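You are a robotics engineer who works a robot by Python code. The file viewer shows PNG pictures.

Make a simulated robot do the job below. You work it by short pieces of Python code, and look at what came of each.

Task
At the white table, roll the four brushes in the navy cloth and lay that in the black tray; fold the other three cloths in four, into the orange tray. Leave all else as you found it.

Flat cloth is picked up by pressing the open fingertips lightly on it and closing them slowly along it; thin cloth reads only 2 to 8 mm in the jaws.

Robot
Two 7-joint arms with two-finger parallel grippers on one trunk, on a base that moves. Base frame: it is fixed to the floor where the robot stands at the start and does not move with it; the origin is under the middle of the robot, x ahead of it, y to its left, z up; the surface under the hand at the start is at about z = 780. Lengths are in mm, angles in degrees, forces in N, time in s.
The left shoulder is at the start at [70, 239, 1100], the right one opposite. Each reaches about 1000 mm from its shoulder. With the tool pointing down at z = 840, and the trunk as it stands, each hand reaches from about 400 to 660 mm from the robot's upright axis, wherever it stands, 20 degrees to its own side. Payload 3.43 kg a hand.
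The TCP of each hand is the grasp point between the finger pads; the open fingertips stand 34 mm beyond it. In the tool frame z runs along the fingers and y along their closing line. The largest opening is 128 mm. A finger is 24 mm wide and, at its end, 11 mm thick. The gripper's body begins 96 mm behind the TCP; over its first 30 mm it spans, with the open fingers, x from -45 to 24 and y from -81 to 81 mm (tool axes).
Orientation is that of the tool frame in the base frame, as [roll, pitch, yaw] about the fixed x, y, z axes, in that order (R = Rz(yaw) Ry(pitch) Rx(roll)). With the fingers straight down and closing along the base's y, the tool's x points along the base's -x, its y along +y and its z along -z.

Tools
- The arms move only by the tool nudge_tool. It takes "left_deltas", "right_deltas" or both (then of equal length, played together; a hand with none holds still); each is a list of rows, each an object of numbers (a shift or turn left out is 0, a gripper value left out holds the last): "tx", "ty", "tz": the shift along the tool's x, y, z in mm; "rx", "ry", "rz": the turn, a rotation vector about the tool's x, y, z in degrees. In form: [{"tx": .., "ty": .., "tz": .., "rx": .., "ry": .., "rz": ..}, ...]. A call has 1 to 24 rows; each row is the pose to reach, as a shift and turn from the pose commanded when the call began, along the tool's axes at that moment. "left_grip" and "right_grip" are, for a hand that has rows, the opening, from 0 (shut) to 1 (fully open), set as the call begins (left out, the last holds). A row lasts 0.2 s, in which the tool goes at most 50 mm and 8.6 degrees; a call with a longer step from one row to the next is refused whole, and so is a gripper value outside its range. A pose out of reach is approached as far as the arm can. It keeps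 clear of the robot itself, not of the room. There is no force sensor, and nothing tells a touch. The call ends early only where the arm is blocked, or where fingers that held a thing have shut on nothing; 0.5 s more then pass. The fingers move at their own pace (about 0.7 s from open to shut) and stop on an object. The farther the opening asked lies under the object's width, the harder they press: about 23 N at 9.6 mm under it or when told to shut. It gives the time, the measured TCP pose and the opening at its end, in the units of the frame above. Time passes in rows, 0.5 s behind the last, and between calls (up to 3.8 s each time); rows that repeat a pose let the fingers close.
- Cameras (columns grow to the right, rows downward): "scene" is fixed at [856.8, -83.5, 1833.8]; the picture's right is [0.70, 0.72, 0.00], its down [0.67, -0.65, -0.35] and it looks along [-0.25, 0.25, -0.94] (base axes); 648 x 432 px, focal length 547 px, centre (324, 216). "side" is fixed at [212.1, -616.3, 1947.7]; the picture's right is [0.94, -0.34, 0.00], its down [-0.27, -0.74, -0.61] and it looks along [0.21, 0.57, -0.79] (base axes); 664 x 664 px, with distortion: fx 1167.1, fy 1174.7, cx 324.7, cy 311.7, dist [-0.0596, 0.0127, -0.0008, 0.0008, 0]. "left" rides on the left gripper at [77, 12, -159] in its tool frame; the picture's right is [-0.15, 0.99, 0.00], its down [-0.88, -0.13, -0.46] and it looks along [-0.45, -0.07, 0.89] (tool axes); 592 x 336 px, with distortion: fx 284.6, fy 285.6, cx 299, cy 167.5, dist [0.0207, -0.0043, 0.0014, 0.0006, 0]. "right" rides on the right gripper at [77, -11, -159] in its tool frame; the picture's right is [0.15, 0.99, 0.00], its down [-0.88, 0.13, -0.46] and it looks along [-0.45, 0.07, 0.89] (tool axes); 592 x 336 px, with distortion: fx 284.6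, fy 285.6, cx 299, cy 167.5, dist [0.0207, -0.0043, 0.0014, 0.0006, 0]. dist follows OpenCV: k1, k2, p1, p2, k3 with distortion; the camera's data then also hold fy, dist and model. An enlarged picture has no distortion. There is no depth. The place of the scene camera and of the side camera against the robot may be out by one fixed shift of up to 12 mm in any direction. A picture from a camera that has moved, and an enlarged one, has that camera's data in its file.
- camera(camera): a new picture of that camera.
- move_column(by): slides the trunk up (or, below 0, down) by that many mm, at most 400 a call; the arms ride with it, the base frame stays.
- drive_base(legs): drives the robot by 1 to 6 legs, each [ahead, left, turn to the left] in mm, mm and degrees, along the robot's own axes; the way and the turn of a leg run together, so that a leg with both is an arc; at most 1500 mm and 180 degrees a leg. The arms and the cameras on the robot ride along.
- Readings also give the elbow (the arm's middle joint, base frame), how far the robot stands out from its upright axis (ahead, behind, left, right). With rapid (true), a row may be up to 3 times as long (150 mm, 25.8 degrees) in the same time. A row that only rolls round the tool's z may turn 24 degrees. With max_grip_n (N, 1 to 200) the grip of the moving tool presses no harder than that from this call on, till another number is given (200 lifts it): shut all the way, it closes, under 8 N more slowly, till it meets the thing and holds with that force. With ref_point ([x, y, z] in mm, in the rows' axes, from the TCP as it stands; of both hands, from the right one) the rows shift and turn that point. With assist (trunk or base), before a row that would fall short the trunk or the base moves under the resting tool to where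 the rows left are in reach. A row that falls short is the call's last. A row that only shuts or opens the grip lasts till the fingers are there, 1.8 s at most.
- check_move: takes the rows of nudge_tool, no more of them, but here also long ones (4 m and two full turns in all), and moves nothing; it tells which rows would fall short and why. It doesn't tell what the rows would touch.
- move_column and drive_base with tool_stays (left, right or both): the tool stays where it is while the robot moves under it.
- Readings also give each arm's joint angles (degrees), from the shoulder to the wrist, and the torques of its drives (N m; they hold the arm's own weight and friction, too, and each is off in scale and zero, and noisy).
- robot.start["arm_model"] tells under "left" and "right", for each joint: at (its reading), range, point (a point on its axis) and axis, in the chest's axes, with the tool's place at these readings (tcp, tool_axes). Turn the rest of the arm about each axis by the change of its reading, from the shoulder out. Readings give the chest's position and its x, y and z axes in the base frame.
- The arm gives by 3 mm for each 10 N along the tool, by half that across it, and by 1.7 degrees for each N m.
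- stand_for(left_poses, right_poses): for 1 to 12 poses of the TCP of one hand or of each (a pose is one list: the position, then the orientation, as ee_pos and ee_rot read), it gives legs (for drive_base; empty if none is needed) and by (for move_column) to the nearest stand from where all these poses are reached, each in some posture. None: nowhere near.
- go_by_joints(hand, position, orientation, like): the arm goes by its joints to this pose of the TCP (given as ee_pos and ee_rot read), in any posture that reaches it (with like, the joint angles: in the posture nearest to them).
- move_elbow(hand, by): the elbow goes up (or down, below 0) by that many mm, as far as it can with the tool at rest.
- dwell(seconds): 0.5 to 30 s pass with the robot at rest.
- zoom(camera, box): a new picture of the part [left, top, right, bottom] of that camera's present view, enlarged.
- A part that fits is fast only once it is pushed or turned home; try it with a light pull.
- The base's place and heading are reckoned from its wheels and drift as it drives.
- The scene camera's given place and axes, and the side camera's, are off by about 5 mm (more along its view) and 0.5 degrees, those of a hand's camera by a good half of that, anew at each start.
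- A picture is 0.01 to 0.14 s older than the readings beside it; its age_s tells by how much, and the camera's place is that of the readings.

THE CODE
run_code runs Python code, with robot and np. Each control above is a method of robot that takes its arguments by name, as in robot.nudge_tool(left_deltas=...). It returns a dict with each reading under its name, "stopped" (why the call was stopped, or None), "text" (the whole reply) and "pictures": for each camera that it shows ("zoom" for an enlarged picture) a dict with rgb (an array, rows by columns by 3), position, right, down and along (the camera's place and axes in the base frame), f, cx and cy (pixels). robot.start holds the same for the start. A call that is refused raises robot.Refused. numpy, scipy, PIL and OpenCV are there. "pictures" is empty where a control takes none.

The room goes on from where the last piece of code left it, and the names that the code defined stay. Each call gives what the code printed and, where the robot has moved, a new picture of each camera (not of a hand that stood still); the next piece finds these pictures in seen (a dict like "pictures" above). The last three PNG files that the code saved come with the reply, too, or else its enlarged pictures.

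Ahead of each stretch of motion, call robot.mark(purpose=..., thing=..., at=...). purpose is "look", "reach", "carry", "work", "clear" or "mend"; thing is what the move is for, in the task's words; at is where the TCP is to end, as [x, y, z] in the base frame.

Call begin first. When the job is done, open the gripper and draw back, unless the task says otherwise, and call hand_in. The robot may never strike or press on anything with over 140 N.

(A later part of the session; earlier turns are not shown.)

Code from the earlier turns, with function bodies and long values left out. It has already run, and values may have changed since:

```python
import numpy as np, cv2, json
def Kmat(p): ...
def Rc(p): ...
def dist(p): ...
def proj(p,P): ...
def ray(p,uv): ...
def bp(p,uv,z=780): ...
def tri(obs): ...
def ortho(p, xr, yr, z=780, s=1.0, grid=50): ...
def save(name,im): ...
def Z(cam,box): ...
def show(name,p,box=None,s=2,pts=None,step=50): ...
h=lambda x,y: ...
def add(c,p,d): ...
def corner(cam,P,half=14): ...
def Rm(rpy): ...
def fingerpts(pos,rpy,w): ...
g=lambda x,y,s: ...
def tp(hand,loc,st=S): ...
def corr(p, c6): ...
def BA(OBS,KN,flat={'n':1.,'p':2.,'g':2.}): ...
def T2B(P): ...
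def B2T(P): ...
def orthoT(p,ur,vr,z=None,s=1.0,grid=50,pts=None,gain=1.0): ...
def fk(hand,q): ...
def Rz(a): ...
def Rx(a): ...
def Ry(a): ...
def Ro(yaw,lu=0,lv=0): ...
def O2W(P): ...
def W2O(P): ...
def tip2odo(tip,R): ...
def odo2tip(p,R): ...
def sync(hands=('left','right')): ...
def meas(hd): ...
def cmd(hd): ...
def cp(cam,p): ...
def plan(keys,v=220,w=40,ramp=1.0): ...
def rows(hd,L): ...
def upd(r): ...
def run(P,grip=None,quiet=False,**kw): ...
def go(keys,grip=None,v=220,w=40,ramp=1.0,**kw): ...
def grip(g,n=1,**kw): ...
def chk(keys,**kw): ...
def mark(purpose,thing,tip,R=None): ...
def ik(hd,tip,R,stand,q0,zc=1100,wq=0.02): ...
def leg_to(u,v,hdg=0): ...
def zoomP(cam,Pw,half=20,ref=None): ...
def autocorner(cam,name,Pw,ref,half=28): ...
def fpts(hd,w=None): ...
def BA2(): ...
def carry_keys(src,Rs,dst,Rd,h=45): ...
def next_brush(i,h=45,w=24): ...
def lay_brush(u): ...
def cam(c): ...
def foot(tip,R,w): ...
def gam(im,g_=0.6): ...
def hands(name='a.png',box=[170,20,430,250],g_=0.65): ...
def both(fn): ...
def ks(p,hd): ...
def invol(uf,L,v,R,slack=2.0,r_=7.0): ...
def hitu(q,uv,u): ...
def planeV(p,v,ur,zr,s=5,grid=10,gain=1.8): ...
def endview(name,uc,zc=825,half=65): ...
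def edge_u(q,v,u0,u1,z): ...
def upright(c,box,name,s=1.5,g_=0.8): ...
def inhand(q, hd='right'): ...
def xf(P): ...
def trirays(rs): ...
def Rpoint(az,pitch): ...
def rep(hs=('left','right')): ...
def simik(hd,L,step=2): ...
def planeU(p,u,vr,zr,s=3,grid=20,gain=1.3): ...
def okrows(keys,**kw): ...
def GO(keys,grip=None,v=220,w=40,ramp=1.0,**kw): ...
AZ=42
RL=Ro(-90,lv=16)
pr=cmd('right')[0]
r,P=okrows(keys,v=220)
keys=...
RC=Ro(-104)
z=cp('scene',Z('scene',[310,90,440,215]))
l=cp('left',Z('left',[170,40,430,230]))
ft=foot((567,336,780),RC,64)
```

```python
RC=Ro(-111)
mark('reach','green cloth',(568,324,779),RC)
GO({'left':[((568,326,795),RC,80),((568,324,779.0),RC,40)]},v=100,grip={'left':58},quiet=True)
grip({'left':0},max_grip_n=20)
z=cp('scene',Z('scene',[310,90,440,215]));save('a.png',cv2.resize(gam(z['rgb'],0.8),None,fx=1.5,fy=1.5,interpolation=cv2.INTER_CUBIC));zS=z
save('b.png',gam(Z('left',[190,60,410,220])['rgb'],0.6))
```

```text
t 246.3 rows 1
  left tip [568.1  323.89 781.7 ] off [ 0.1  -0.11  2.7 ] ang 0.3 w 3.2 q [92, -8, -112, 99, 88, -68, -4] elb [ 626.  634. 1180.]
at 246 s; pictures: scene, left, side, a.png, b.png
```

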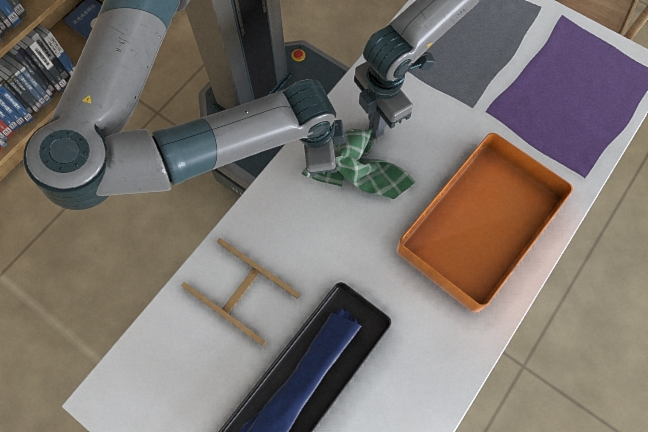

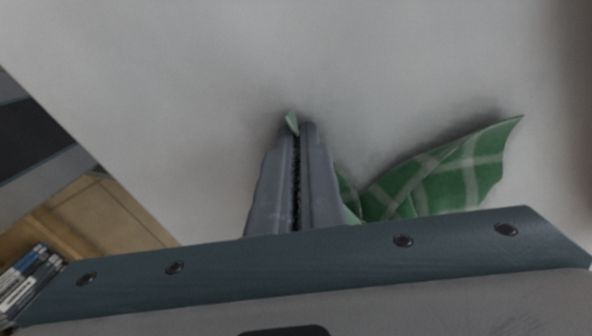

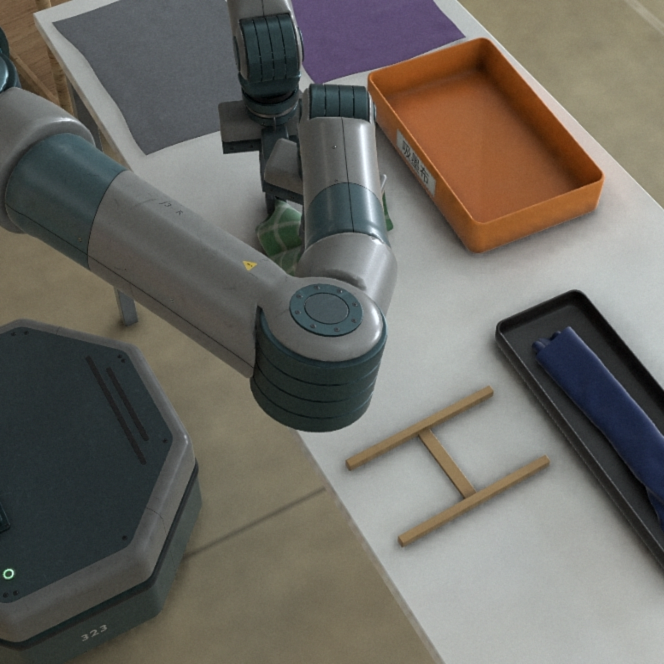

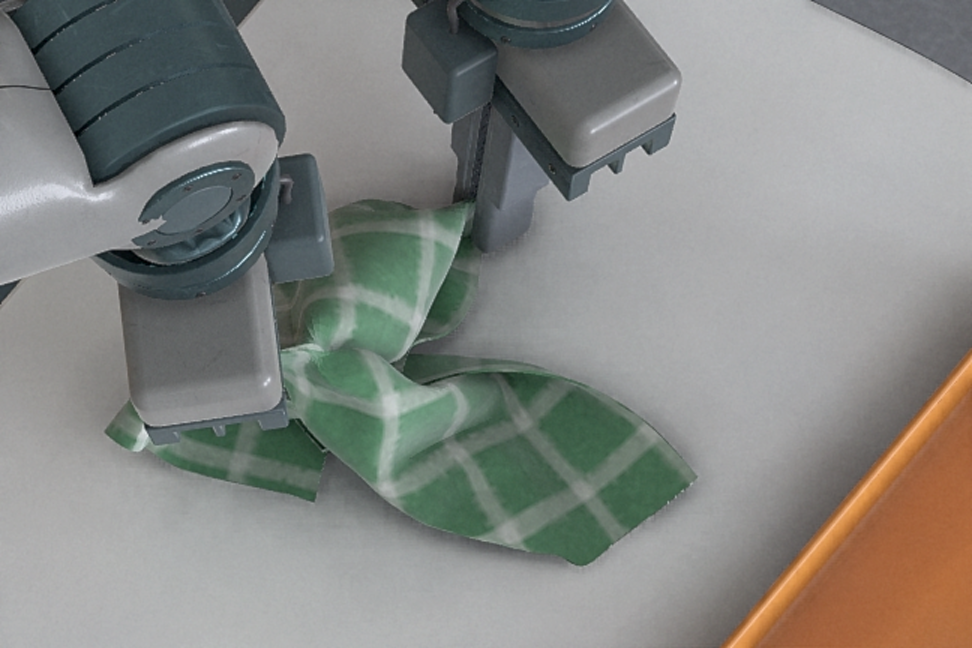

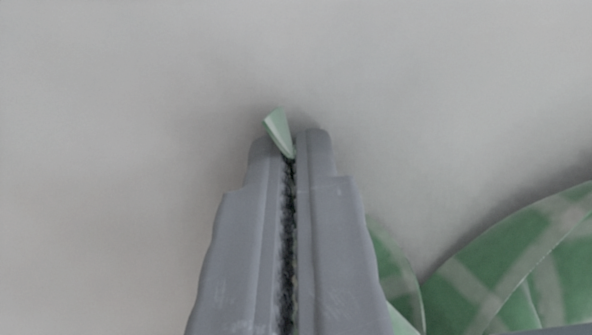

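```python
RDn=Ro(34)
mark('reach','green cloth',(676,257,822),RDn)
grip({'right':58},quiet=True)
keys={'right':[((550,183,868),Ro(41,lv=-10)),((610,205,868),Ro(38,lv=-5)),((672,254,835),RDn),((676,257,822),RDn,100)],
      'left':[((566,335,790),RC),((556,385,797),RC),((550,408,797),RC),((550,410,797),RC)]}
GO(keys,v=170)
z=cp('scene',Z('scene',[310,90,440,215]));save('a.png',cv2.resize(gam(z['rgb'],0.8),None,fx=1.5,fy=1.5,interpolation=cv2.INTER_CUBIC));zS=z
l=cp('right',Z('right',[130,0,470,230]))
ft=foot((676,257,780),RDn,58)
save('b.png',np.hstack([orthoT(l,(580,740),(180,340),s=4,gain=1.5,z=782,grid=20,pts=ft),orthoT(z,(580,740),(180,340),s=4,gain=1.25,z=782,grid=20,pts=ft)]))
```

```text
t 249.1 rows 7
  right tip [676.35 256.97 822.4 ] off [ 0.35 -0.03  0.4 ] ang 0.3 w 57.6 q [90, 46, -104, 115, -96, 77, -144] elb [ 528.  -39. 1172.]
  left tip [549.52 410.58 796.7 ] off [-0.48  0.58 -0.3 ] ang 0.1 w 3.2 q [95, 2, -114, 115, 84, -67, 2] elb [ 634.  709. 1204.]
at 249 s; pictures: scene, right, left, side, a.png, b.png
```

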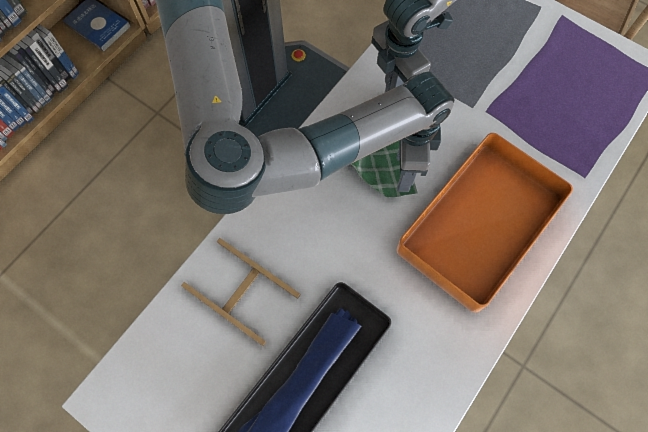

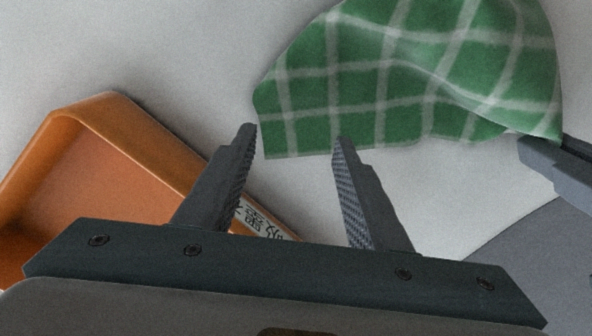

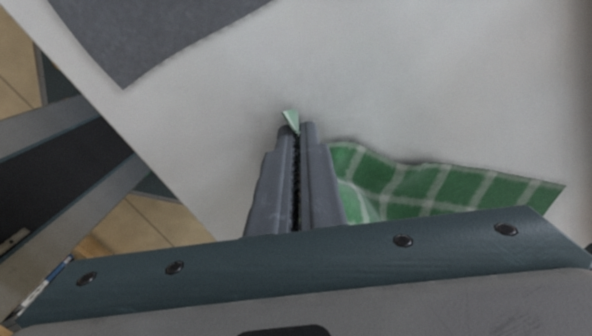

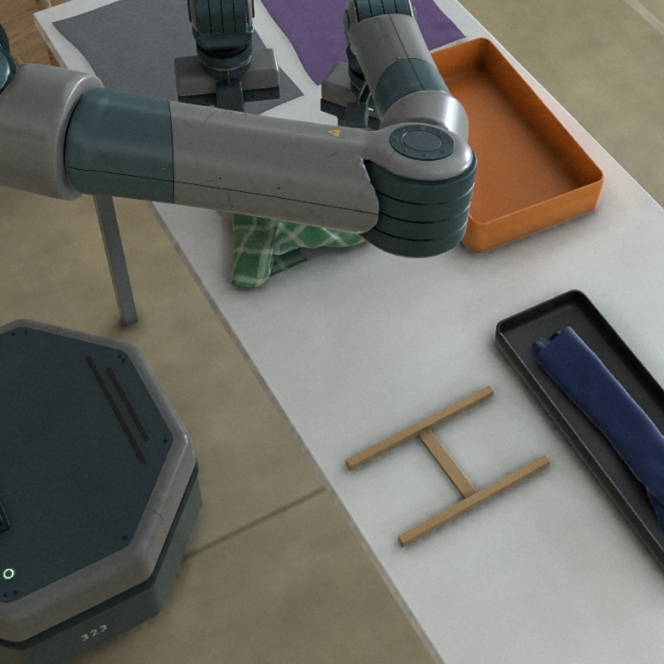

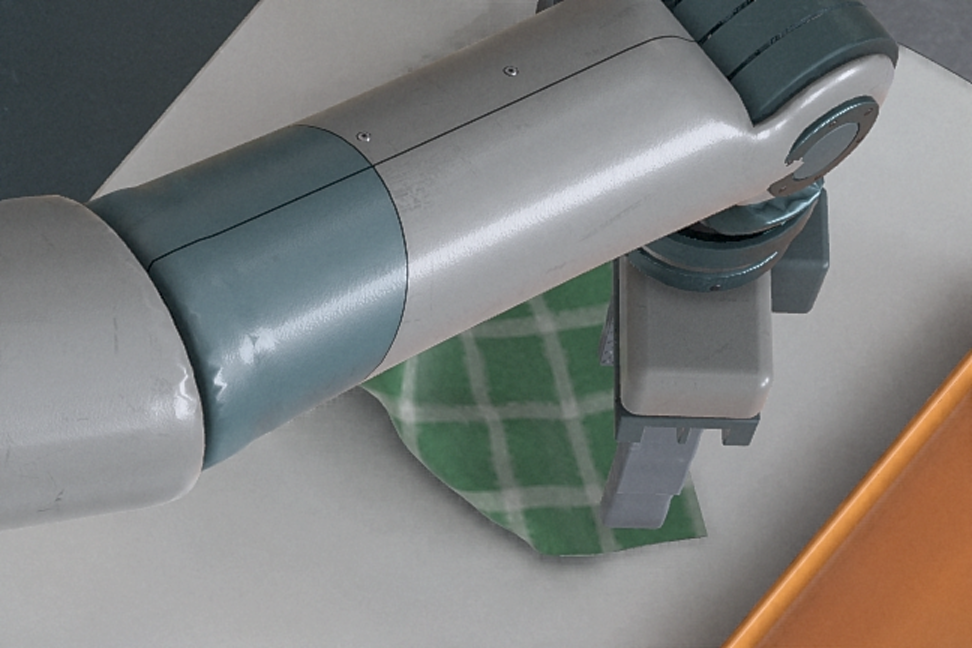

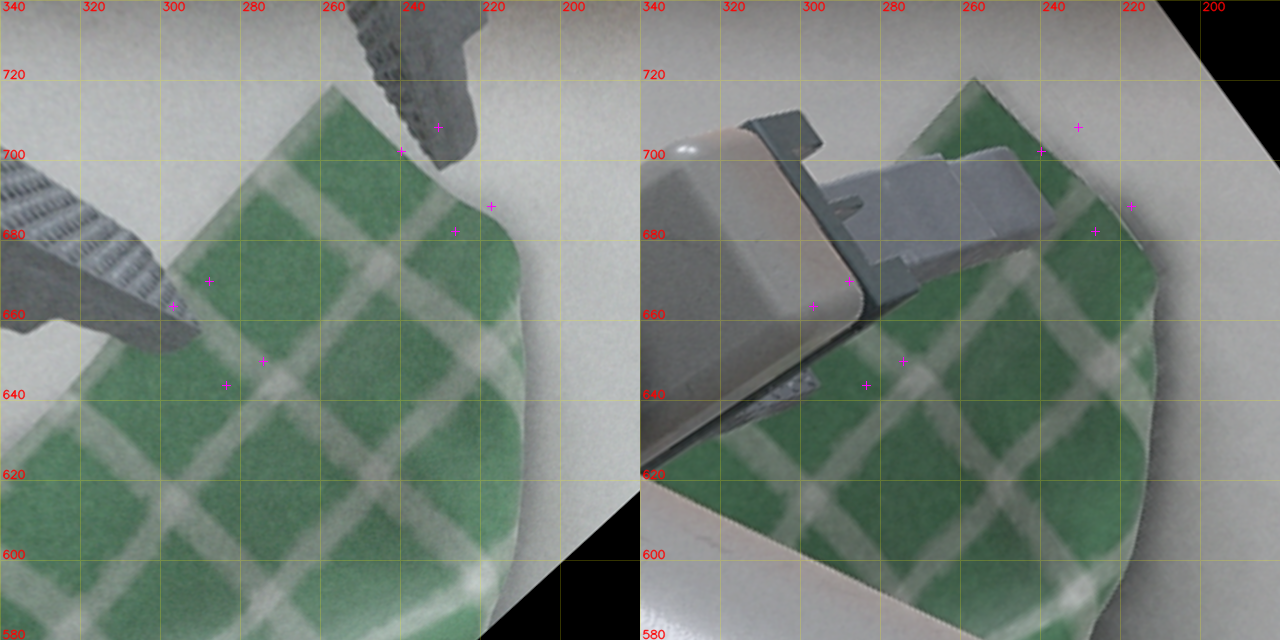

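```python
RDn=Ro(1.5)
mark('reach','green cloth',(680,255,779),RDn)
GO({'right':[((680,255,795),RDn,80),((680,255,779.0),RDn,40)]},v=100,quiet=True)
grip({'right':0},max_grip_n=20)
z=cp('scene',Z('scene',[310,90,440,215]));save('a.png',gam(z['rgb'],0.8))
hands('b.png',box=[100,0,500,240])
```

```text
t 253.0 rows 1
  right tip [680.77 255.24 781.9 ] off [0.77 0.24 2.9 ] ang 0.1 w 3.0 q [86, 45, -104, 112, -100, 75, -112] elb [ 531.  -33. 1147.]
at 253 s; pictures: scene, right, side, a.png, b.png
```

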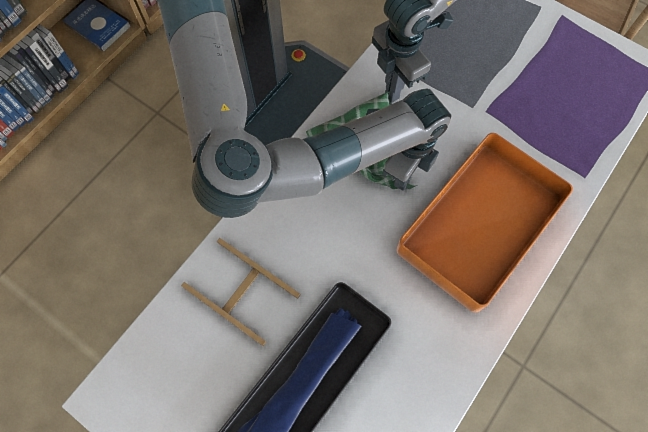

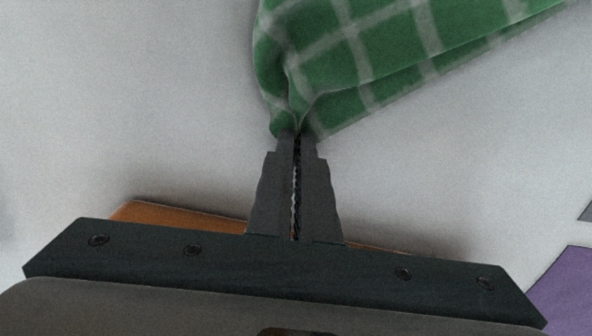

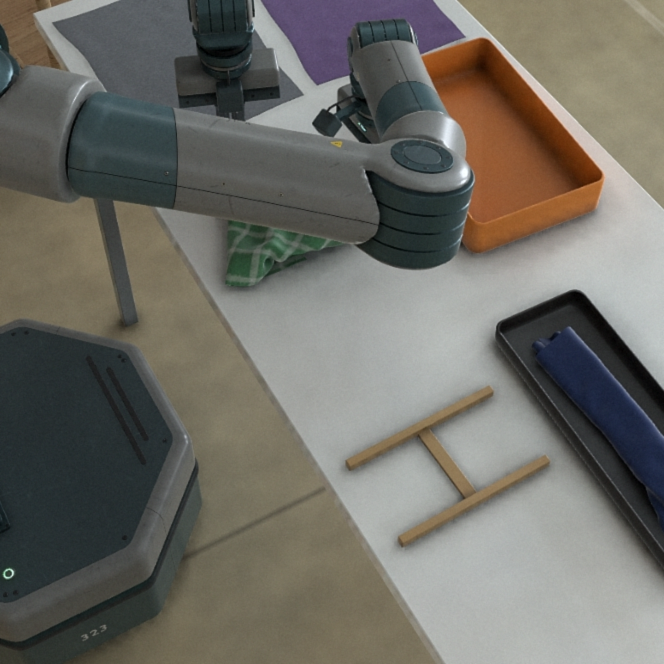

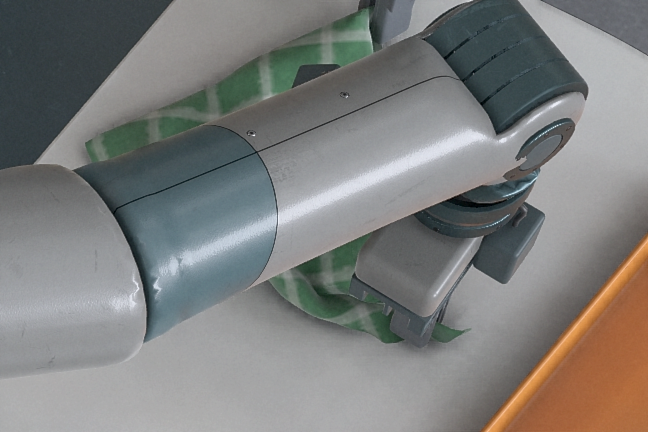

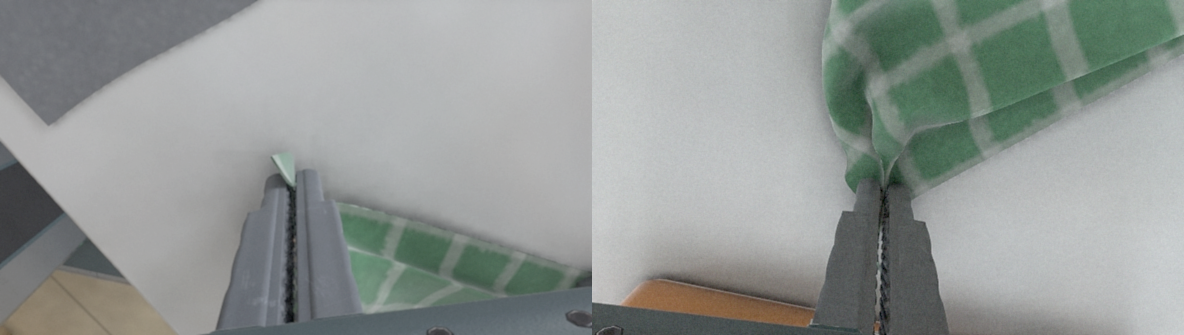

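```python
def pair(c,az,sep,yr,yl,lu=0,V=0):
    """c centre, az heading from right to left hand; yaws relative to the az=90 case"""
    e=np.array([np.cos(np.radians(az)),np.sin(np.radians(az)),0]);Q=Rz(az-90);c=np.array(c,float)
    return (c-e*sep/2,Q@Ro(yr,lu=lu,lv=-V)),(c+e*sep/2,Q@Ro(yl,lu=lu,lv=V))
def pk(L):
    K={'right':[],'left':[]}
    for a in L:
        sp=a[7:8];r_,l_=pair(*a[:7]);K['right'].append(r_+tuple(sp));K['left'].append(l_+tuple(sp))
    return K
keys=pk([((610,330,830),129,198,-40,-148,0,2),((570,305,940),112,197,-45,-140,3,5),((500,280,1035),90,197,-45,-135,12,5)])
r,P=okrows(keys,v=170);print(r['text']);simik('left',P['left'],4);simik('right',P['right'],4)
mark('mend','green cloth',keys['right'][-1][0],keys['right'][-1][1])
GO(keys,v=170)
z=cp('scene',Z('scene',[240,30,440,230]));save('a.png',gam(z['rgb'],0.8))
hands('b.png',box=[100,0,500,240])
```

```text
every row is in reach
left 0 [  95    2 -113  115   85  -67    2] elb [ 633.  710. 1210.] err 0.0
left 4 [ 103    6 -103  119   94  -69   -3] elb [ 624.  736. 1273.] err 0.0
left 8 [107   7 -92 116 110 -75 -22] elb [ 615.  744. 1305.] err 0.0
left 10 [107   6 -88 112 117 -79 -30] elb [ 616.  735. 1305.] err 0.0
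right 0 [  86   45 -104  112  -98   75 -113] elb [ 529.  -38. 1152.] err 0.0
right 4 [ 97  54 -99 121 -84  84 -97] elb [ 483.  -83. 1208.] err 0.0
right 8 [108  63 -95 129 -67  93 -75] elb [ 417. -124. 1245.] err 0.0
right 10 [112  66 -94 132 -60  96 -67] elb [ 394. -135. 1254.] err 0.0
t 255.9 rows 11
  right tip [ 500.1   181.42 1034.68] off [ 0.1  -0.08 -0.32] ang 0.2 w 3.0 q [111, 67, -92, 133, -59, 96, -66] elb [ 393. -135. 1251.]
  left tip [ 499.25  378.65 1034.95] off [-0.75  0.15 -0.05] ang 0.2 w 3.2 q [108, 6, -89, 112, 118, -78, -30] elb [ 613.  736. 1314.]
at 258 s; pictures: scene, right, left, side, a.png, b.png
```

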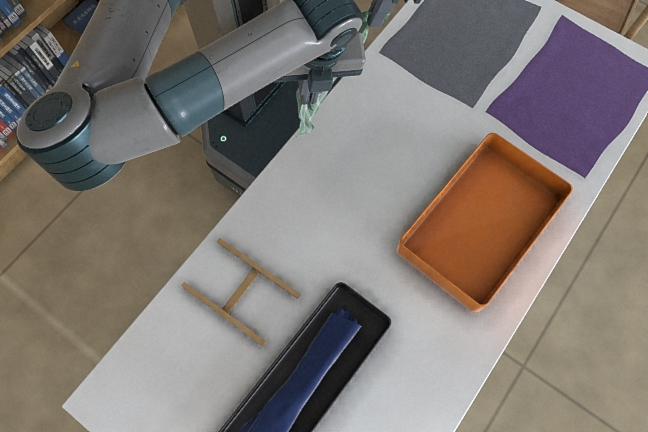

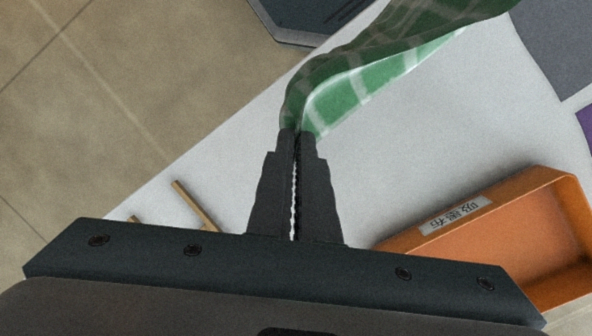

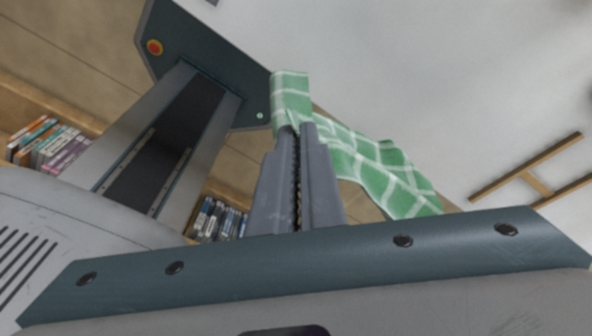

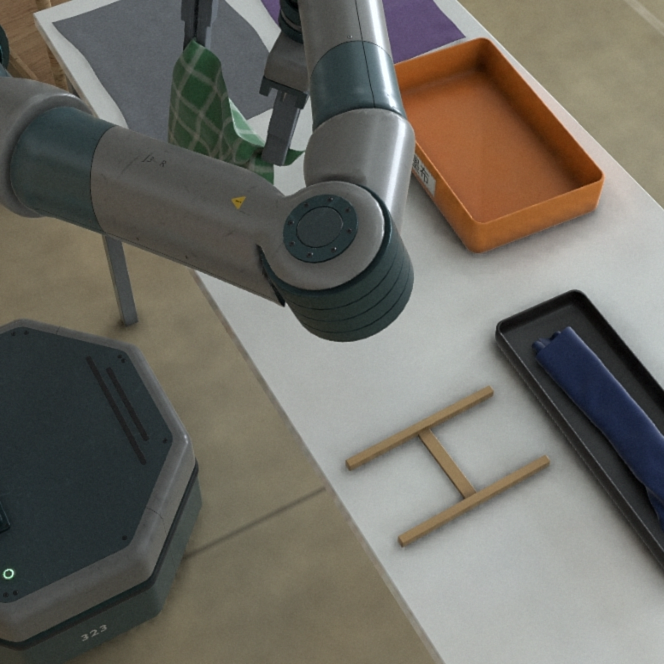

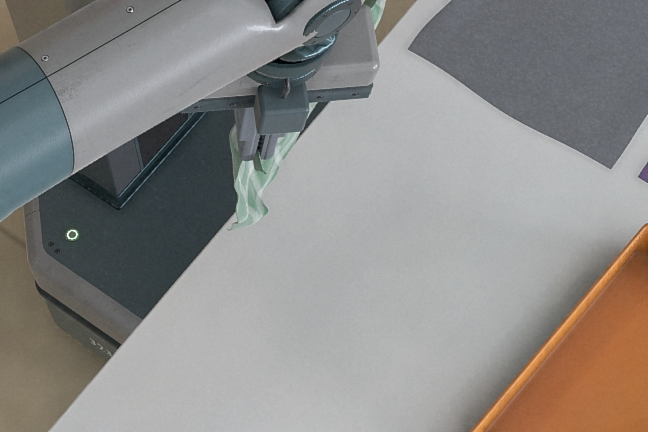

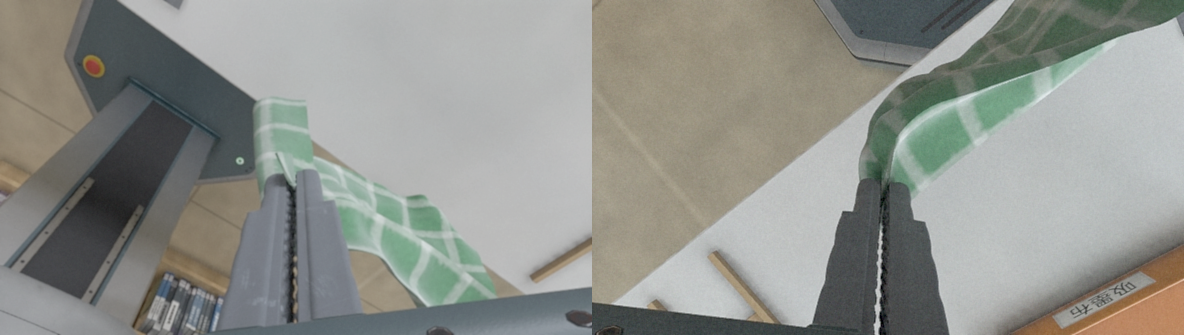

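```python
keys=pk([((440,280,1028),90,197,-45,-135,24,5),((428,280,975),90,197,-45,-135,27,5),((500,280,915),90,197,-45,-135,20,5),((600,280,845),90,197,-45,-135,10,4),((675,280,802),90,197,-45,-135,3,3),((697,280,790),90,197,-45,-135,0,3,80)])
r,P=okrows(keys,v=160);print(r['text']);simik('left',P['left'],4);simik('right',P['right'],4)
mark('mend','green cloth',keys['right'][-1][0],keys['right'][-1][1])
GO(keys,v=160)
z=cp('scene',Z('scene',[270,70,460,230]));save('a.png',gam(z['rgb'],0.8))
hands('b.png',box=[0,0,592,300])
```

```text
every row is in reach
left 0 [107   6 -88 112 120 -78 -30] elb [ 616.  734. 1304.] err 0.0
left 4 [ 96   6 -94 114 118 -72 -31] elb [ 631.  731. 1226.] err 0.0
left 8 [  94    6 -101  105  107  -72  -40] elb [ 633.  732. 1205.] err 0.0
left 12 [  91    3 -106   92   97  -70  -48] elb [ 634.  716. 1180.] err 0.0
left 15 [  90    2 -109   87   91  -68  -51] elb [ 633.  706. 1169.] err 0.0
right 0 [111  66 -93 132 -57  97 -66] elb [ 394. -136. 1248.] err 0.0
right 4 [ 101   67 -100  135  -61   93  -67] elb [ 397. -140. 1210.] err 0.0
right 8 [  94   62 -102  125  -77   85  -74] elb [ 433. -121. 1190.] err 0.0
right 12 [  89   56 -104  112  -90   77  -79] elb [ 473.  -92. 1166.] err 0.0
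right 15 [  87   53 -104  107  -95   72  -80] elb [ 487.  -80. 1154.] err 0.0
t 261.9 rows 16
  right tip [697.53 181.32 789.65] off [ 0.53 -0.18 -0.35] ang 0.1 w 3.0 q [87, 54, -104, 108, -96, 72, -80] elb [ 484.  -80. 1156.]
  left tip [696.94 379.38 789.54] off [-0.06  0.88 -0.46] ang 0.2 w 3.2 q [90, 2, -108, 88, 90, -69, -50] elb [ 634.  711. 1167.]
at 262 s; pictures: scene, right, left, side, a.png, b.png
```

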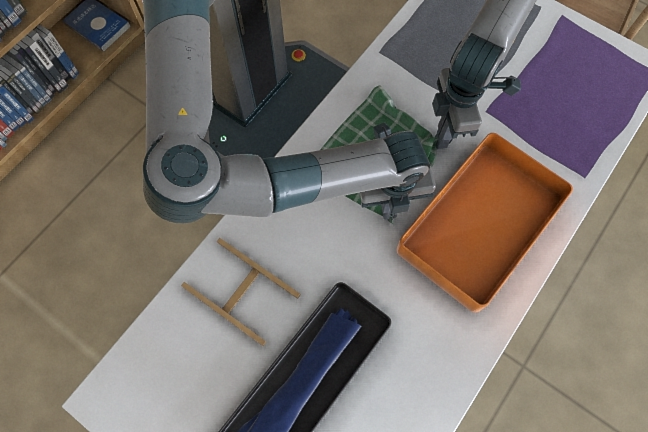

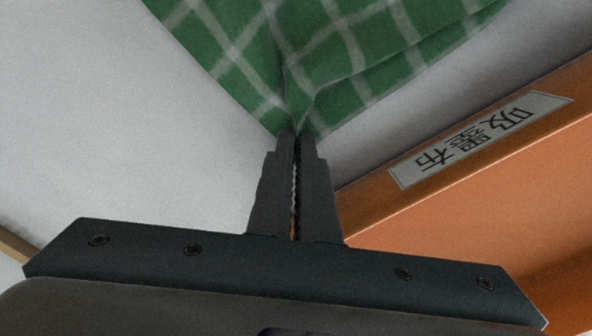

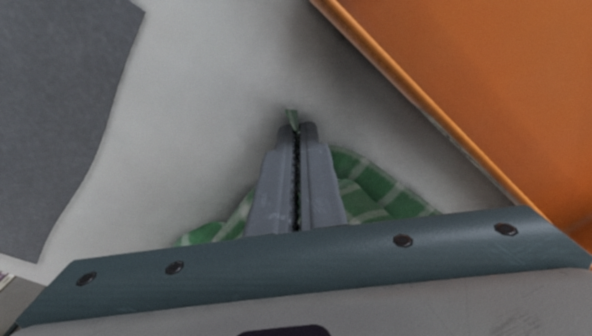

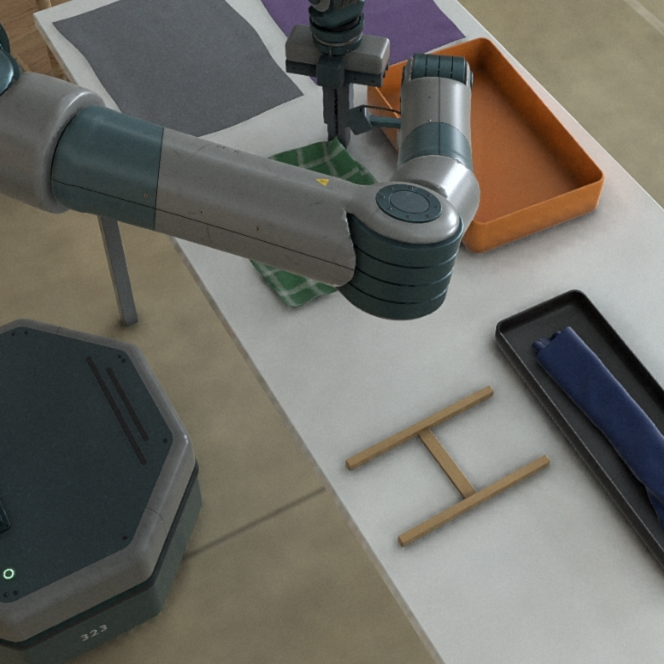

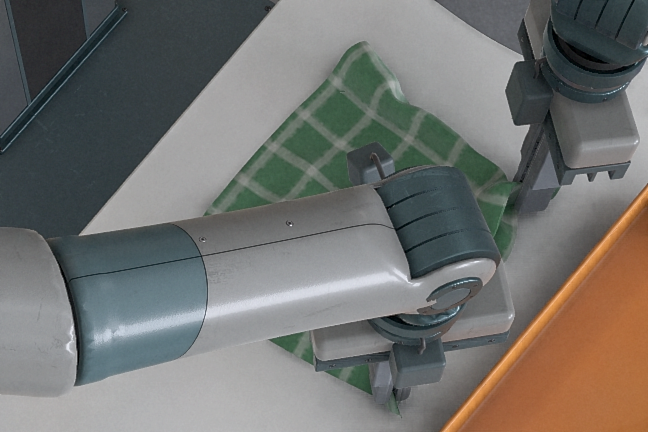

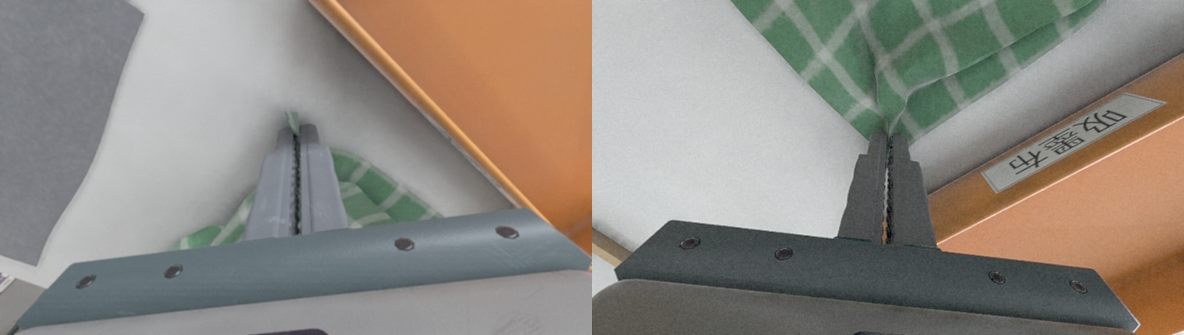

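```python
mark('mend','green cloth',(697,163,780),Ro(-45))
GO(pk([((697,280,780.3),90,199,-45,-135,0,1.0,40)]),v=60,quiet=True)
GO(pk([((697,280,780.3),90,234,-45,-135,0,0)]),v=120,ramp=0.01,grip=58)
z=cp('scene',Z('scene',[270,70,460,230]));save('a.png',gam(z['rgb'],0.8))
hands('b.png',box=[0,0,592,300])
```

```text
t 264.0 rows 1
  right tip [697.22 163.7  781.9 ] off [0.22 0.7  1.6 ] ang 0.2 w 57.3 q [89, 54, -108, 108, -97, 72, -80] elb [ 485.  -81. 1159.]
  left tip [696.72 396.92 781.7 ] off [-0.28 -0.08  1.4 ] ang 0.1 w 58.4 q [90, 2, -110, 88, 91, -70, -50] elb [ 634.  712. 1168.]
at 264 s; pictures: scene, right, left, side, a.png, b.png
```

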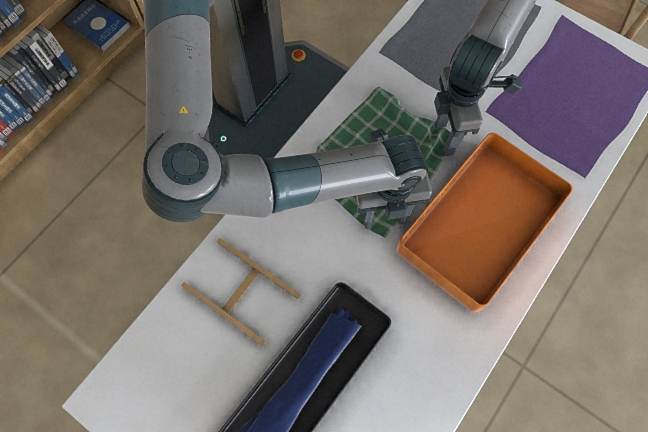

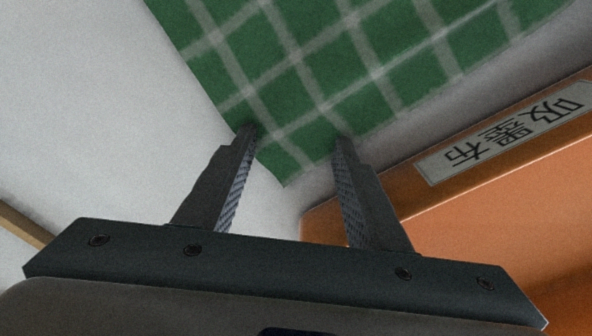

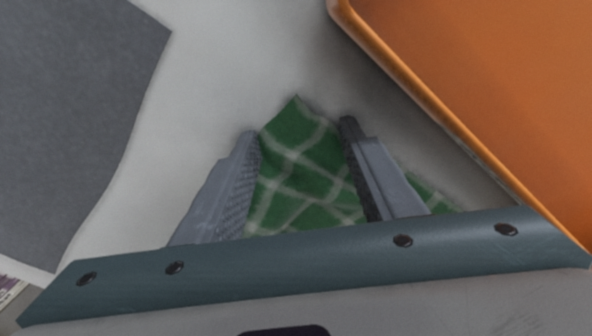

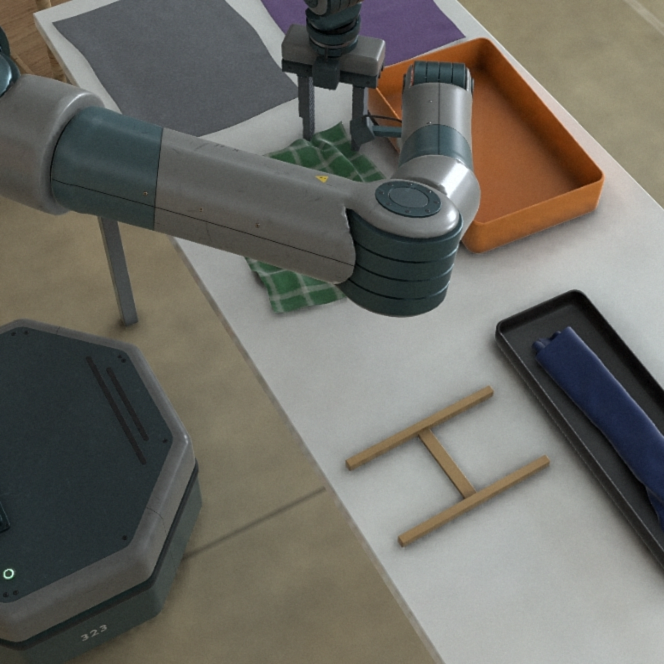

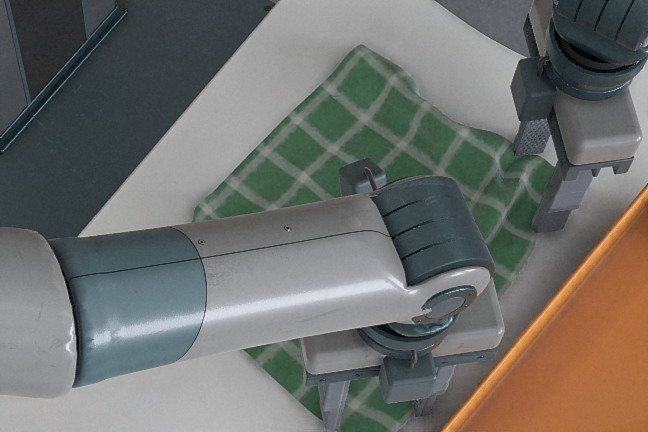

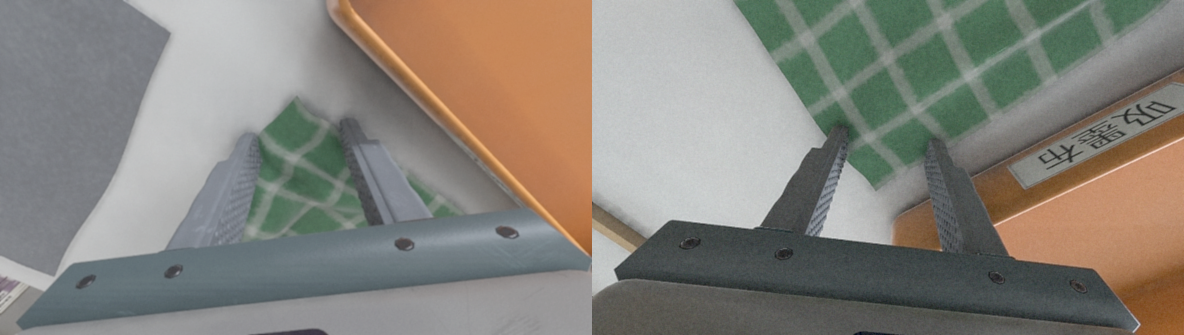

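```python
keys={'right':[((696,164,806),Ro(-45),110),((694,180,835),Ro(-32)),((698,225,838),Ro(-15)),((704,278,812),Ro(0))],
      'left':[((695,397,806),Ro(-135),110),((620,400,838),Ro(-95)),((535,350,840),Ro(-45)),((505,280,812),Ro(0))]}
r,P=okrows(keys,v=200,w=41);print(r['text']);simik('left',P['left'],5);simik('right',P['right'],5)
mark('reach','green cloth',(704,278,812),Ro(0))
GO(keys,v=200,w=41)
sc=cp('scene',Z('scene',[270,70,460,240]));l=cam('left');rr=cam('right')
save('a.png',np.hstack([orthoT(rr,(450,760),(110,450),s=2.2,gain=1.4,z=782,grid=20),orthoT(sc,(450,760),(110,450),s=2.2,gain=1.3,z=782,grid=20)]))
save('b.png',orthoT(l,(440,600),(110,450),s=3.5,gain=1.5,z=782,grid=20))
```

```text
every row is in reach
left 0 [  91    2 -110   88   92  -70  -50] elb [ 634.  710. 1172.] err 0.0
left 5 [  96    4 -108  102   93  -71   -4] elb [ 633.  721. 1214.] err 0.0
left 10 [  97   -1 -108  109   91  -70   49] elb [ 630.  681. 1222.] err 0.0
left 15 [  96  -10 -108  106   91  -70   95] elb [ 619.  615. 1212.] err 0.0
left 18 [  94  -15 -108  101   91  -70  115] elb [ 610.  580. 1196.] err 0.0
right 0 [  89   53 -107  107  -96   73  -80] elb [ 486.  -81. 1162.] err 0.0
right 5 [  93   53 -106  110  -93   77  -89] elb [ 488.  -80. 1182.] err 0.0
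right 10 [  93   49 -106  110  -92   77  -99] elb [ 508.  -61. 1184.] err 0.0
right 15 [  92   44 -106  109  -93   76 -108] elb [ 536.  -31. 1179.] err 0.0
right 18 [  91   40 -106  108  -94   75 -112] elb [ 552.  -11. 1171.] err 0.0
t 268.5 rows 19
  right tip [704.67 278.61 811.9 ] off [ 0.67  0.61 -0.1 ] ang 0.1 w 57.5 q [91, 41, -106, 109, -94, 75, -112] elb [ 551.  -10. 1172.]
  left tip [504.89 280.78 811.  ] off [-0.11  0.78 -1.  ] ang 0.4 w 58.5 q [95, -16, -108, 101, 91, -70, 116] elb [ 609.  580. 1197.]
at 268 s; pictures: scene, right, left, side, a.png, b.png
```

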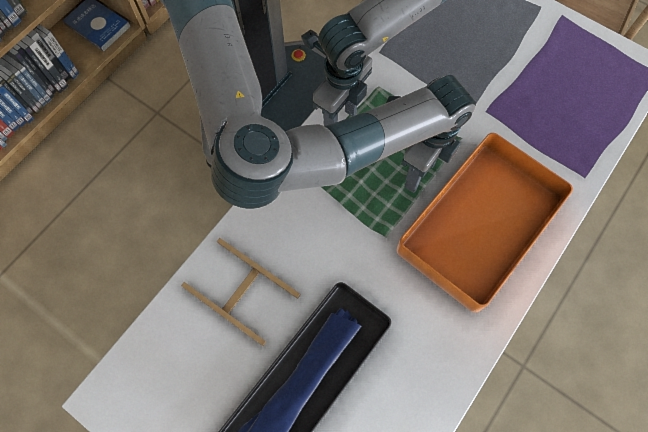

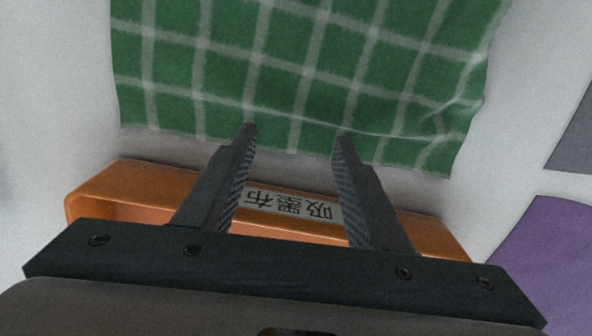

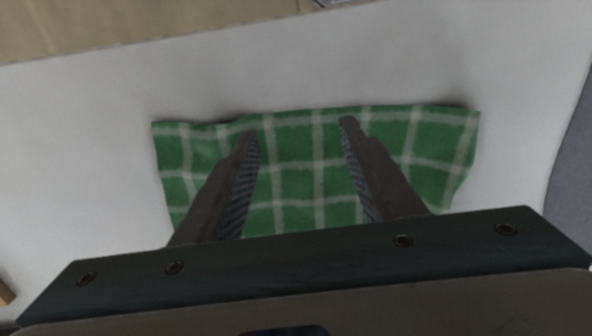

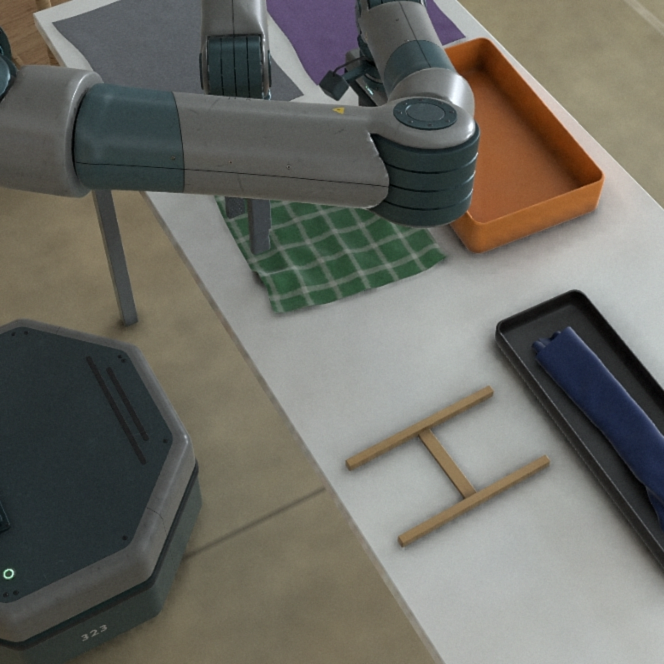

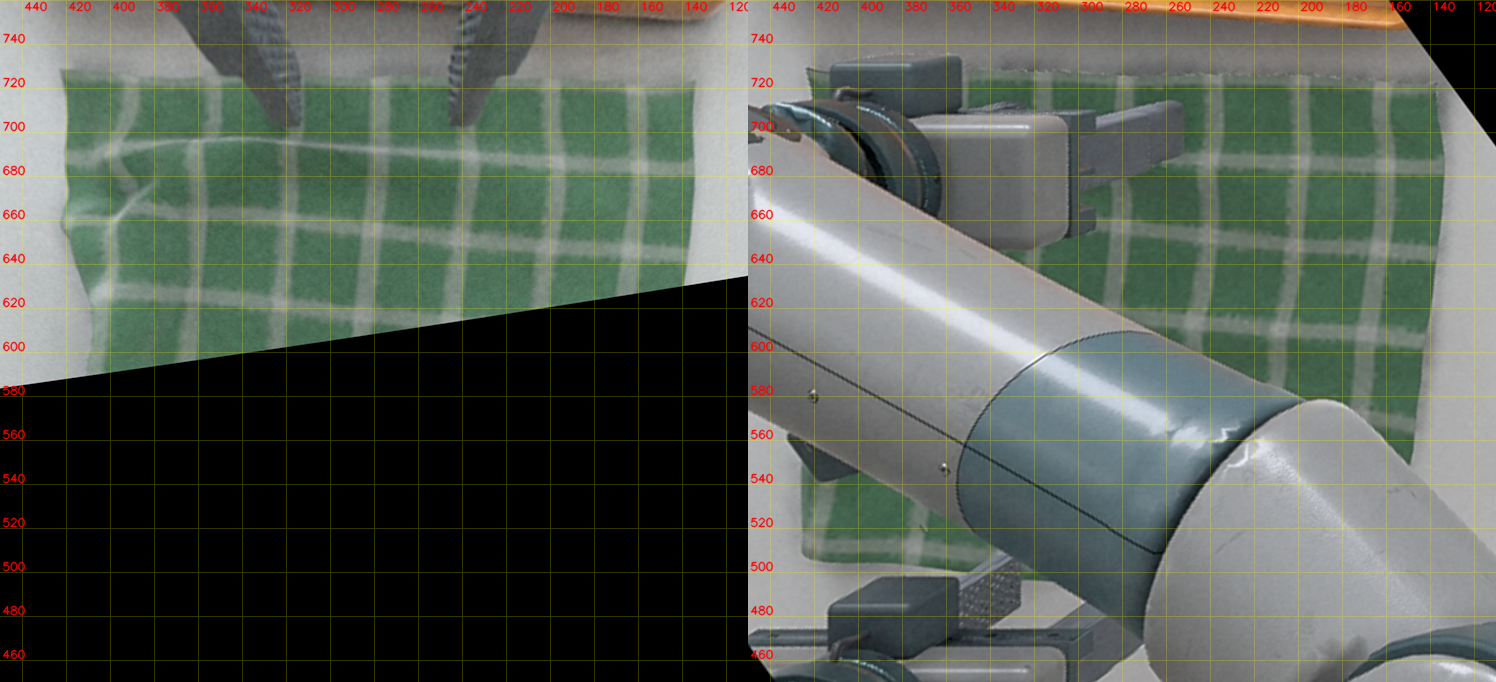

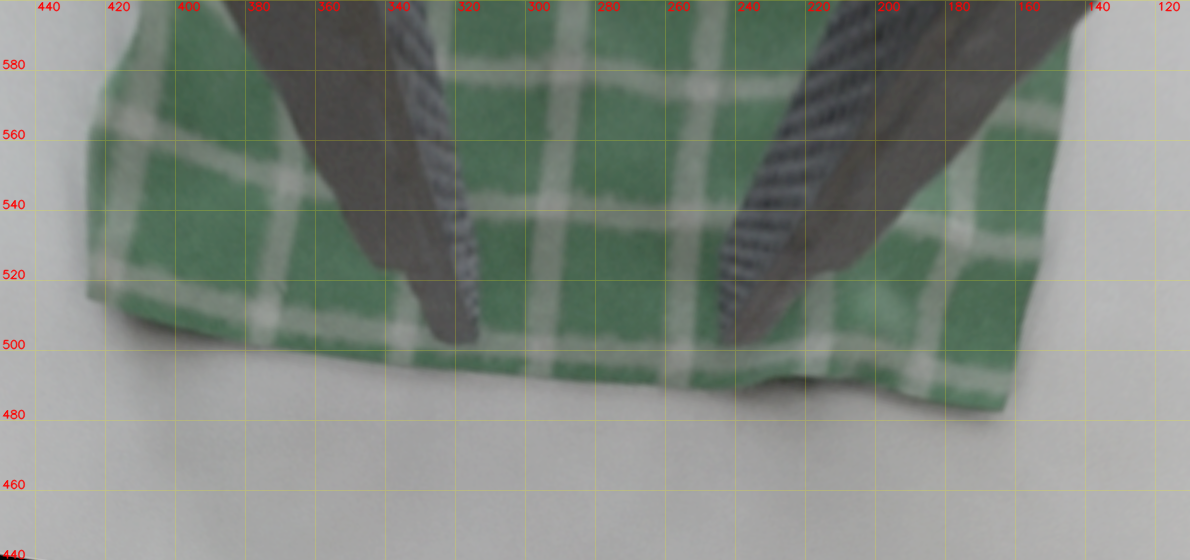

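```python
R5=Ro(-5)
mark('reach','green cloth',(707,279,779),R5)
GO({'right':[((707,279,794),R5,80),((707,279,779.0),R5,40)],'left':[((511,296,794),R5,80),((511.5,297,779.0),R5,40)]},v=100,quiet=True)
grip({'right':0,'left':0},max_grip_n=20)
z=Z('scene',[280,70,460,240]);save('a.png',gam(z['rgb'],0.8))
hands('b.png',box=[90,0,510,250])
```

```text
t 272.5 rows 1
  right tip [708.3  279.51 781.8 ] off [1.3  0.51 2.8 ] ang 0.2 w 9.8 q [88, 40, -106, 107, -97, 74, -107] elb [ 554.   -5. 1153.]
  left tip [511.13 297.08 781.6 ] off [-0.37  0.08  2.6 ] ang 0.3 w 2.8 q [92, -14, -111, 102, 87, -68, 111] elb [ 615.  595. 1178.]
at 272 s; pictures: scene, right, left, side, a.png, b.png
```

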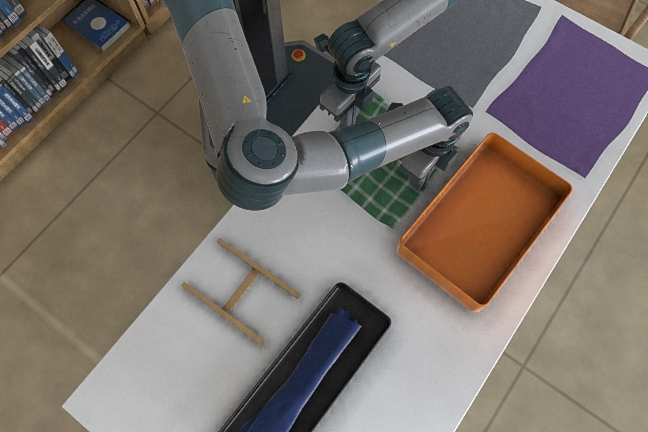

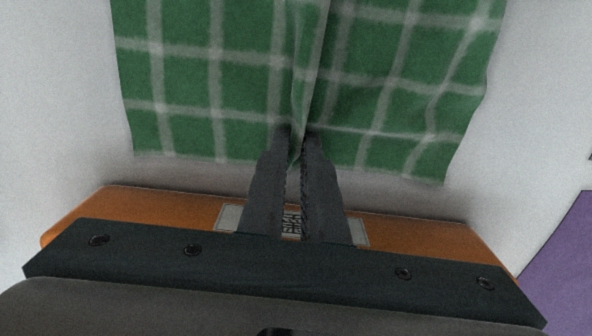

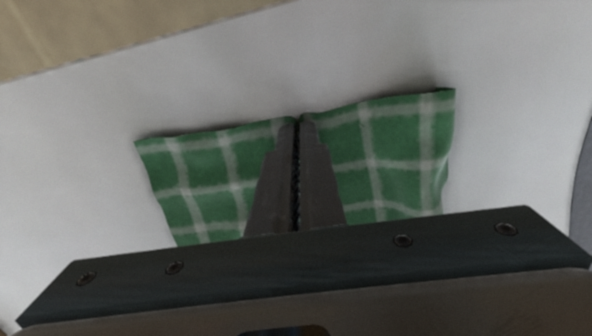

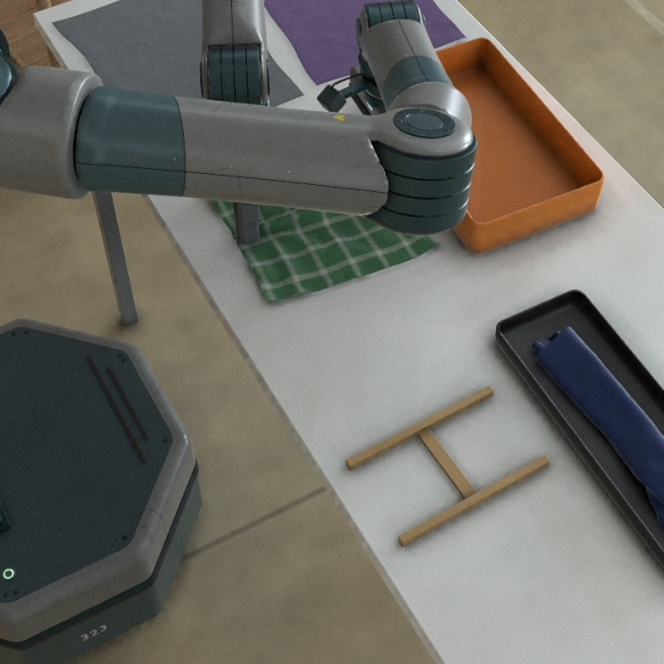

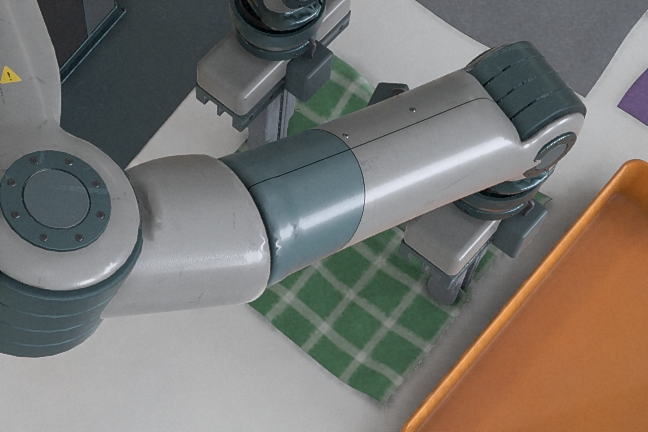

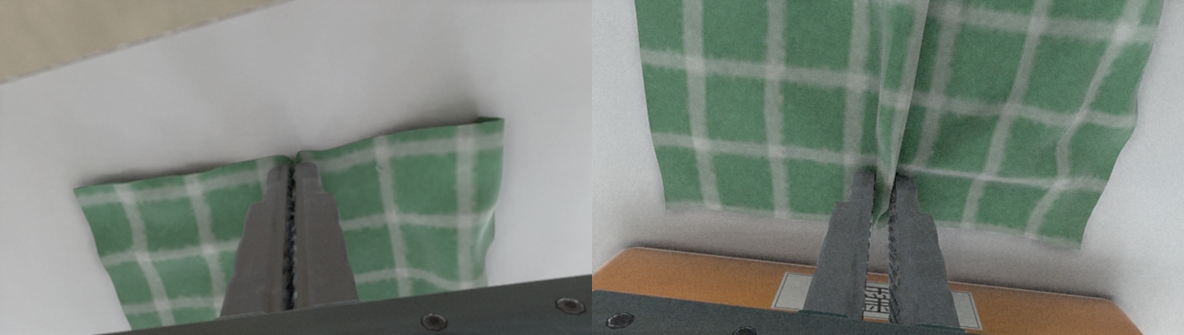

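```python
R0=Ro(0)
keys={'right':[((707,277,812),R5,90),((700,250,875),Ro(-2)),((698,220,918),R0)],'left':[((507,294,812),R5,90),((497,257,875),Ro(-2)),((494.5,220,918),R0)]}
mark('work','green cloth',(698,220,918),R0)
GO(keys,v=140)
z=Z('scene',[280,70,460,240]);save('a.png',gam(z['rgb'],0.8))
hands('b.png',box=[90,0,510,250])
z=Z('side',[200,100,460,330]);save('c.png',gam(z['rgb'],0.8))
```

```text
t 274.6 rows 8
  right tip [697.37 220.19 918.1 ] off [-0.63  0.19  0.1 ] ang 0.3 w 2.8 q [100, 49, -102, 112, -85, 84, -118] elb [ 507.  -57. 1224.]
  left tip [494.56 220.31 917.  ] off [ 0.06  0.31 -1.  ] ang 0.4 w 2.6 q [102, -21, -97, 93, 101, -78, 112] elb [ 585.  539. 1253.]
at 277 s; pictures: scene, right, left, side, a.png, b.png, c.png
```

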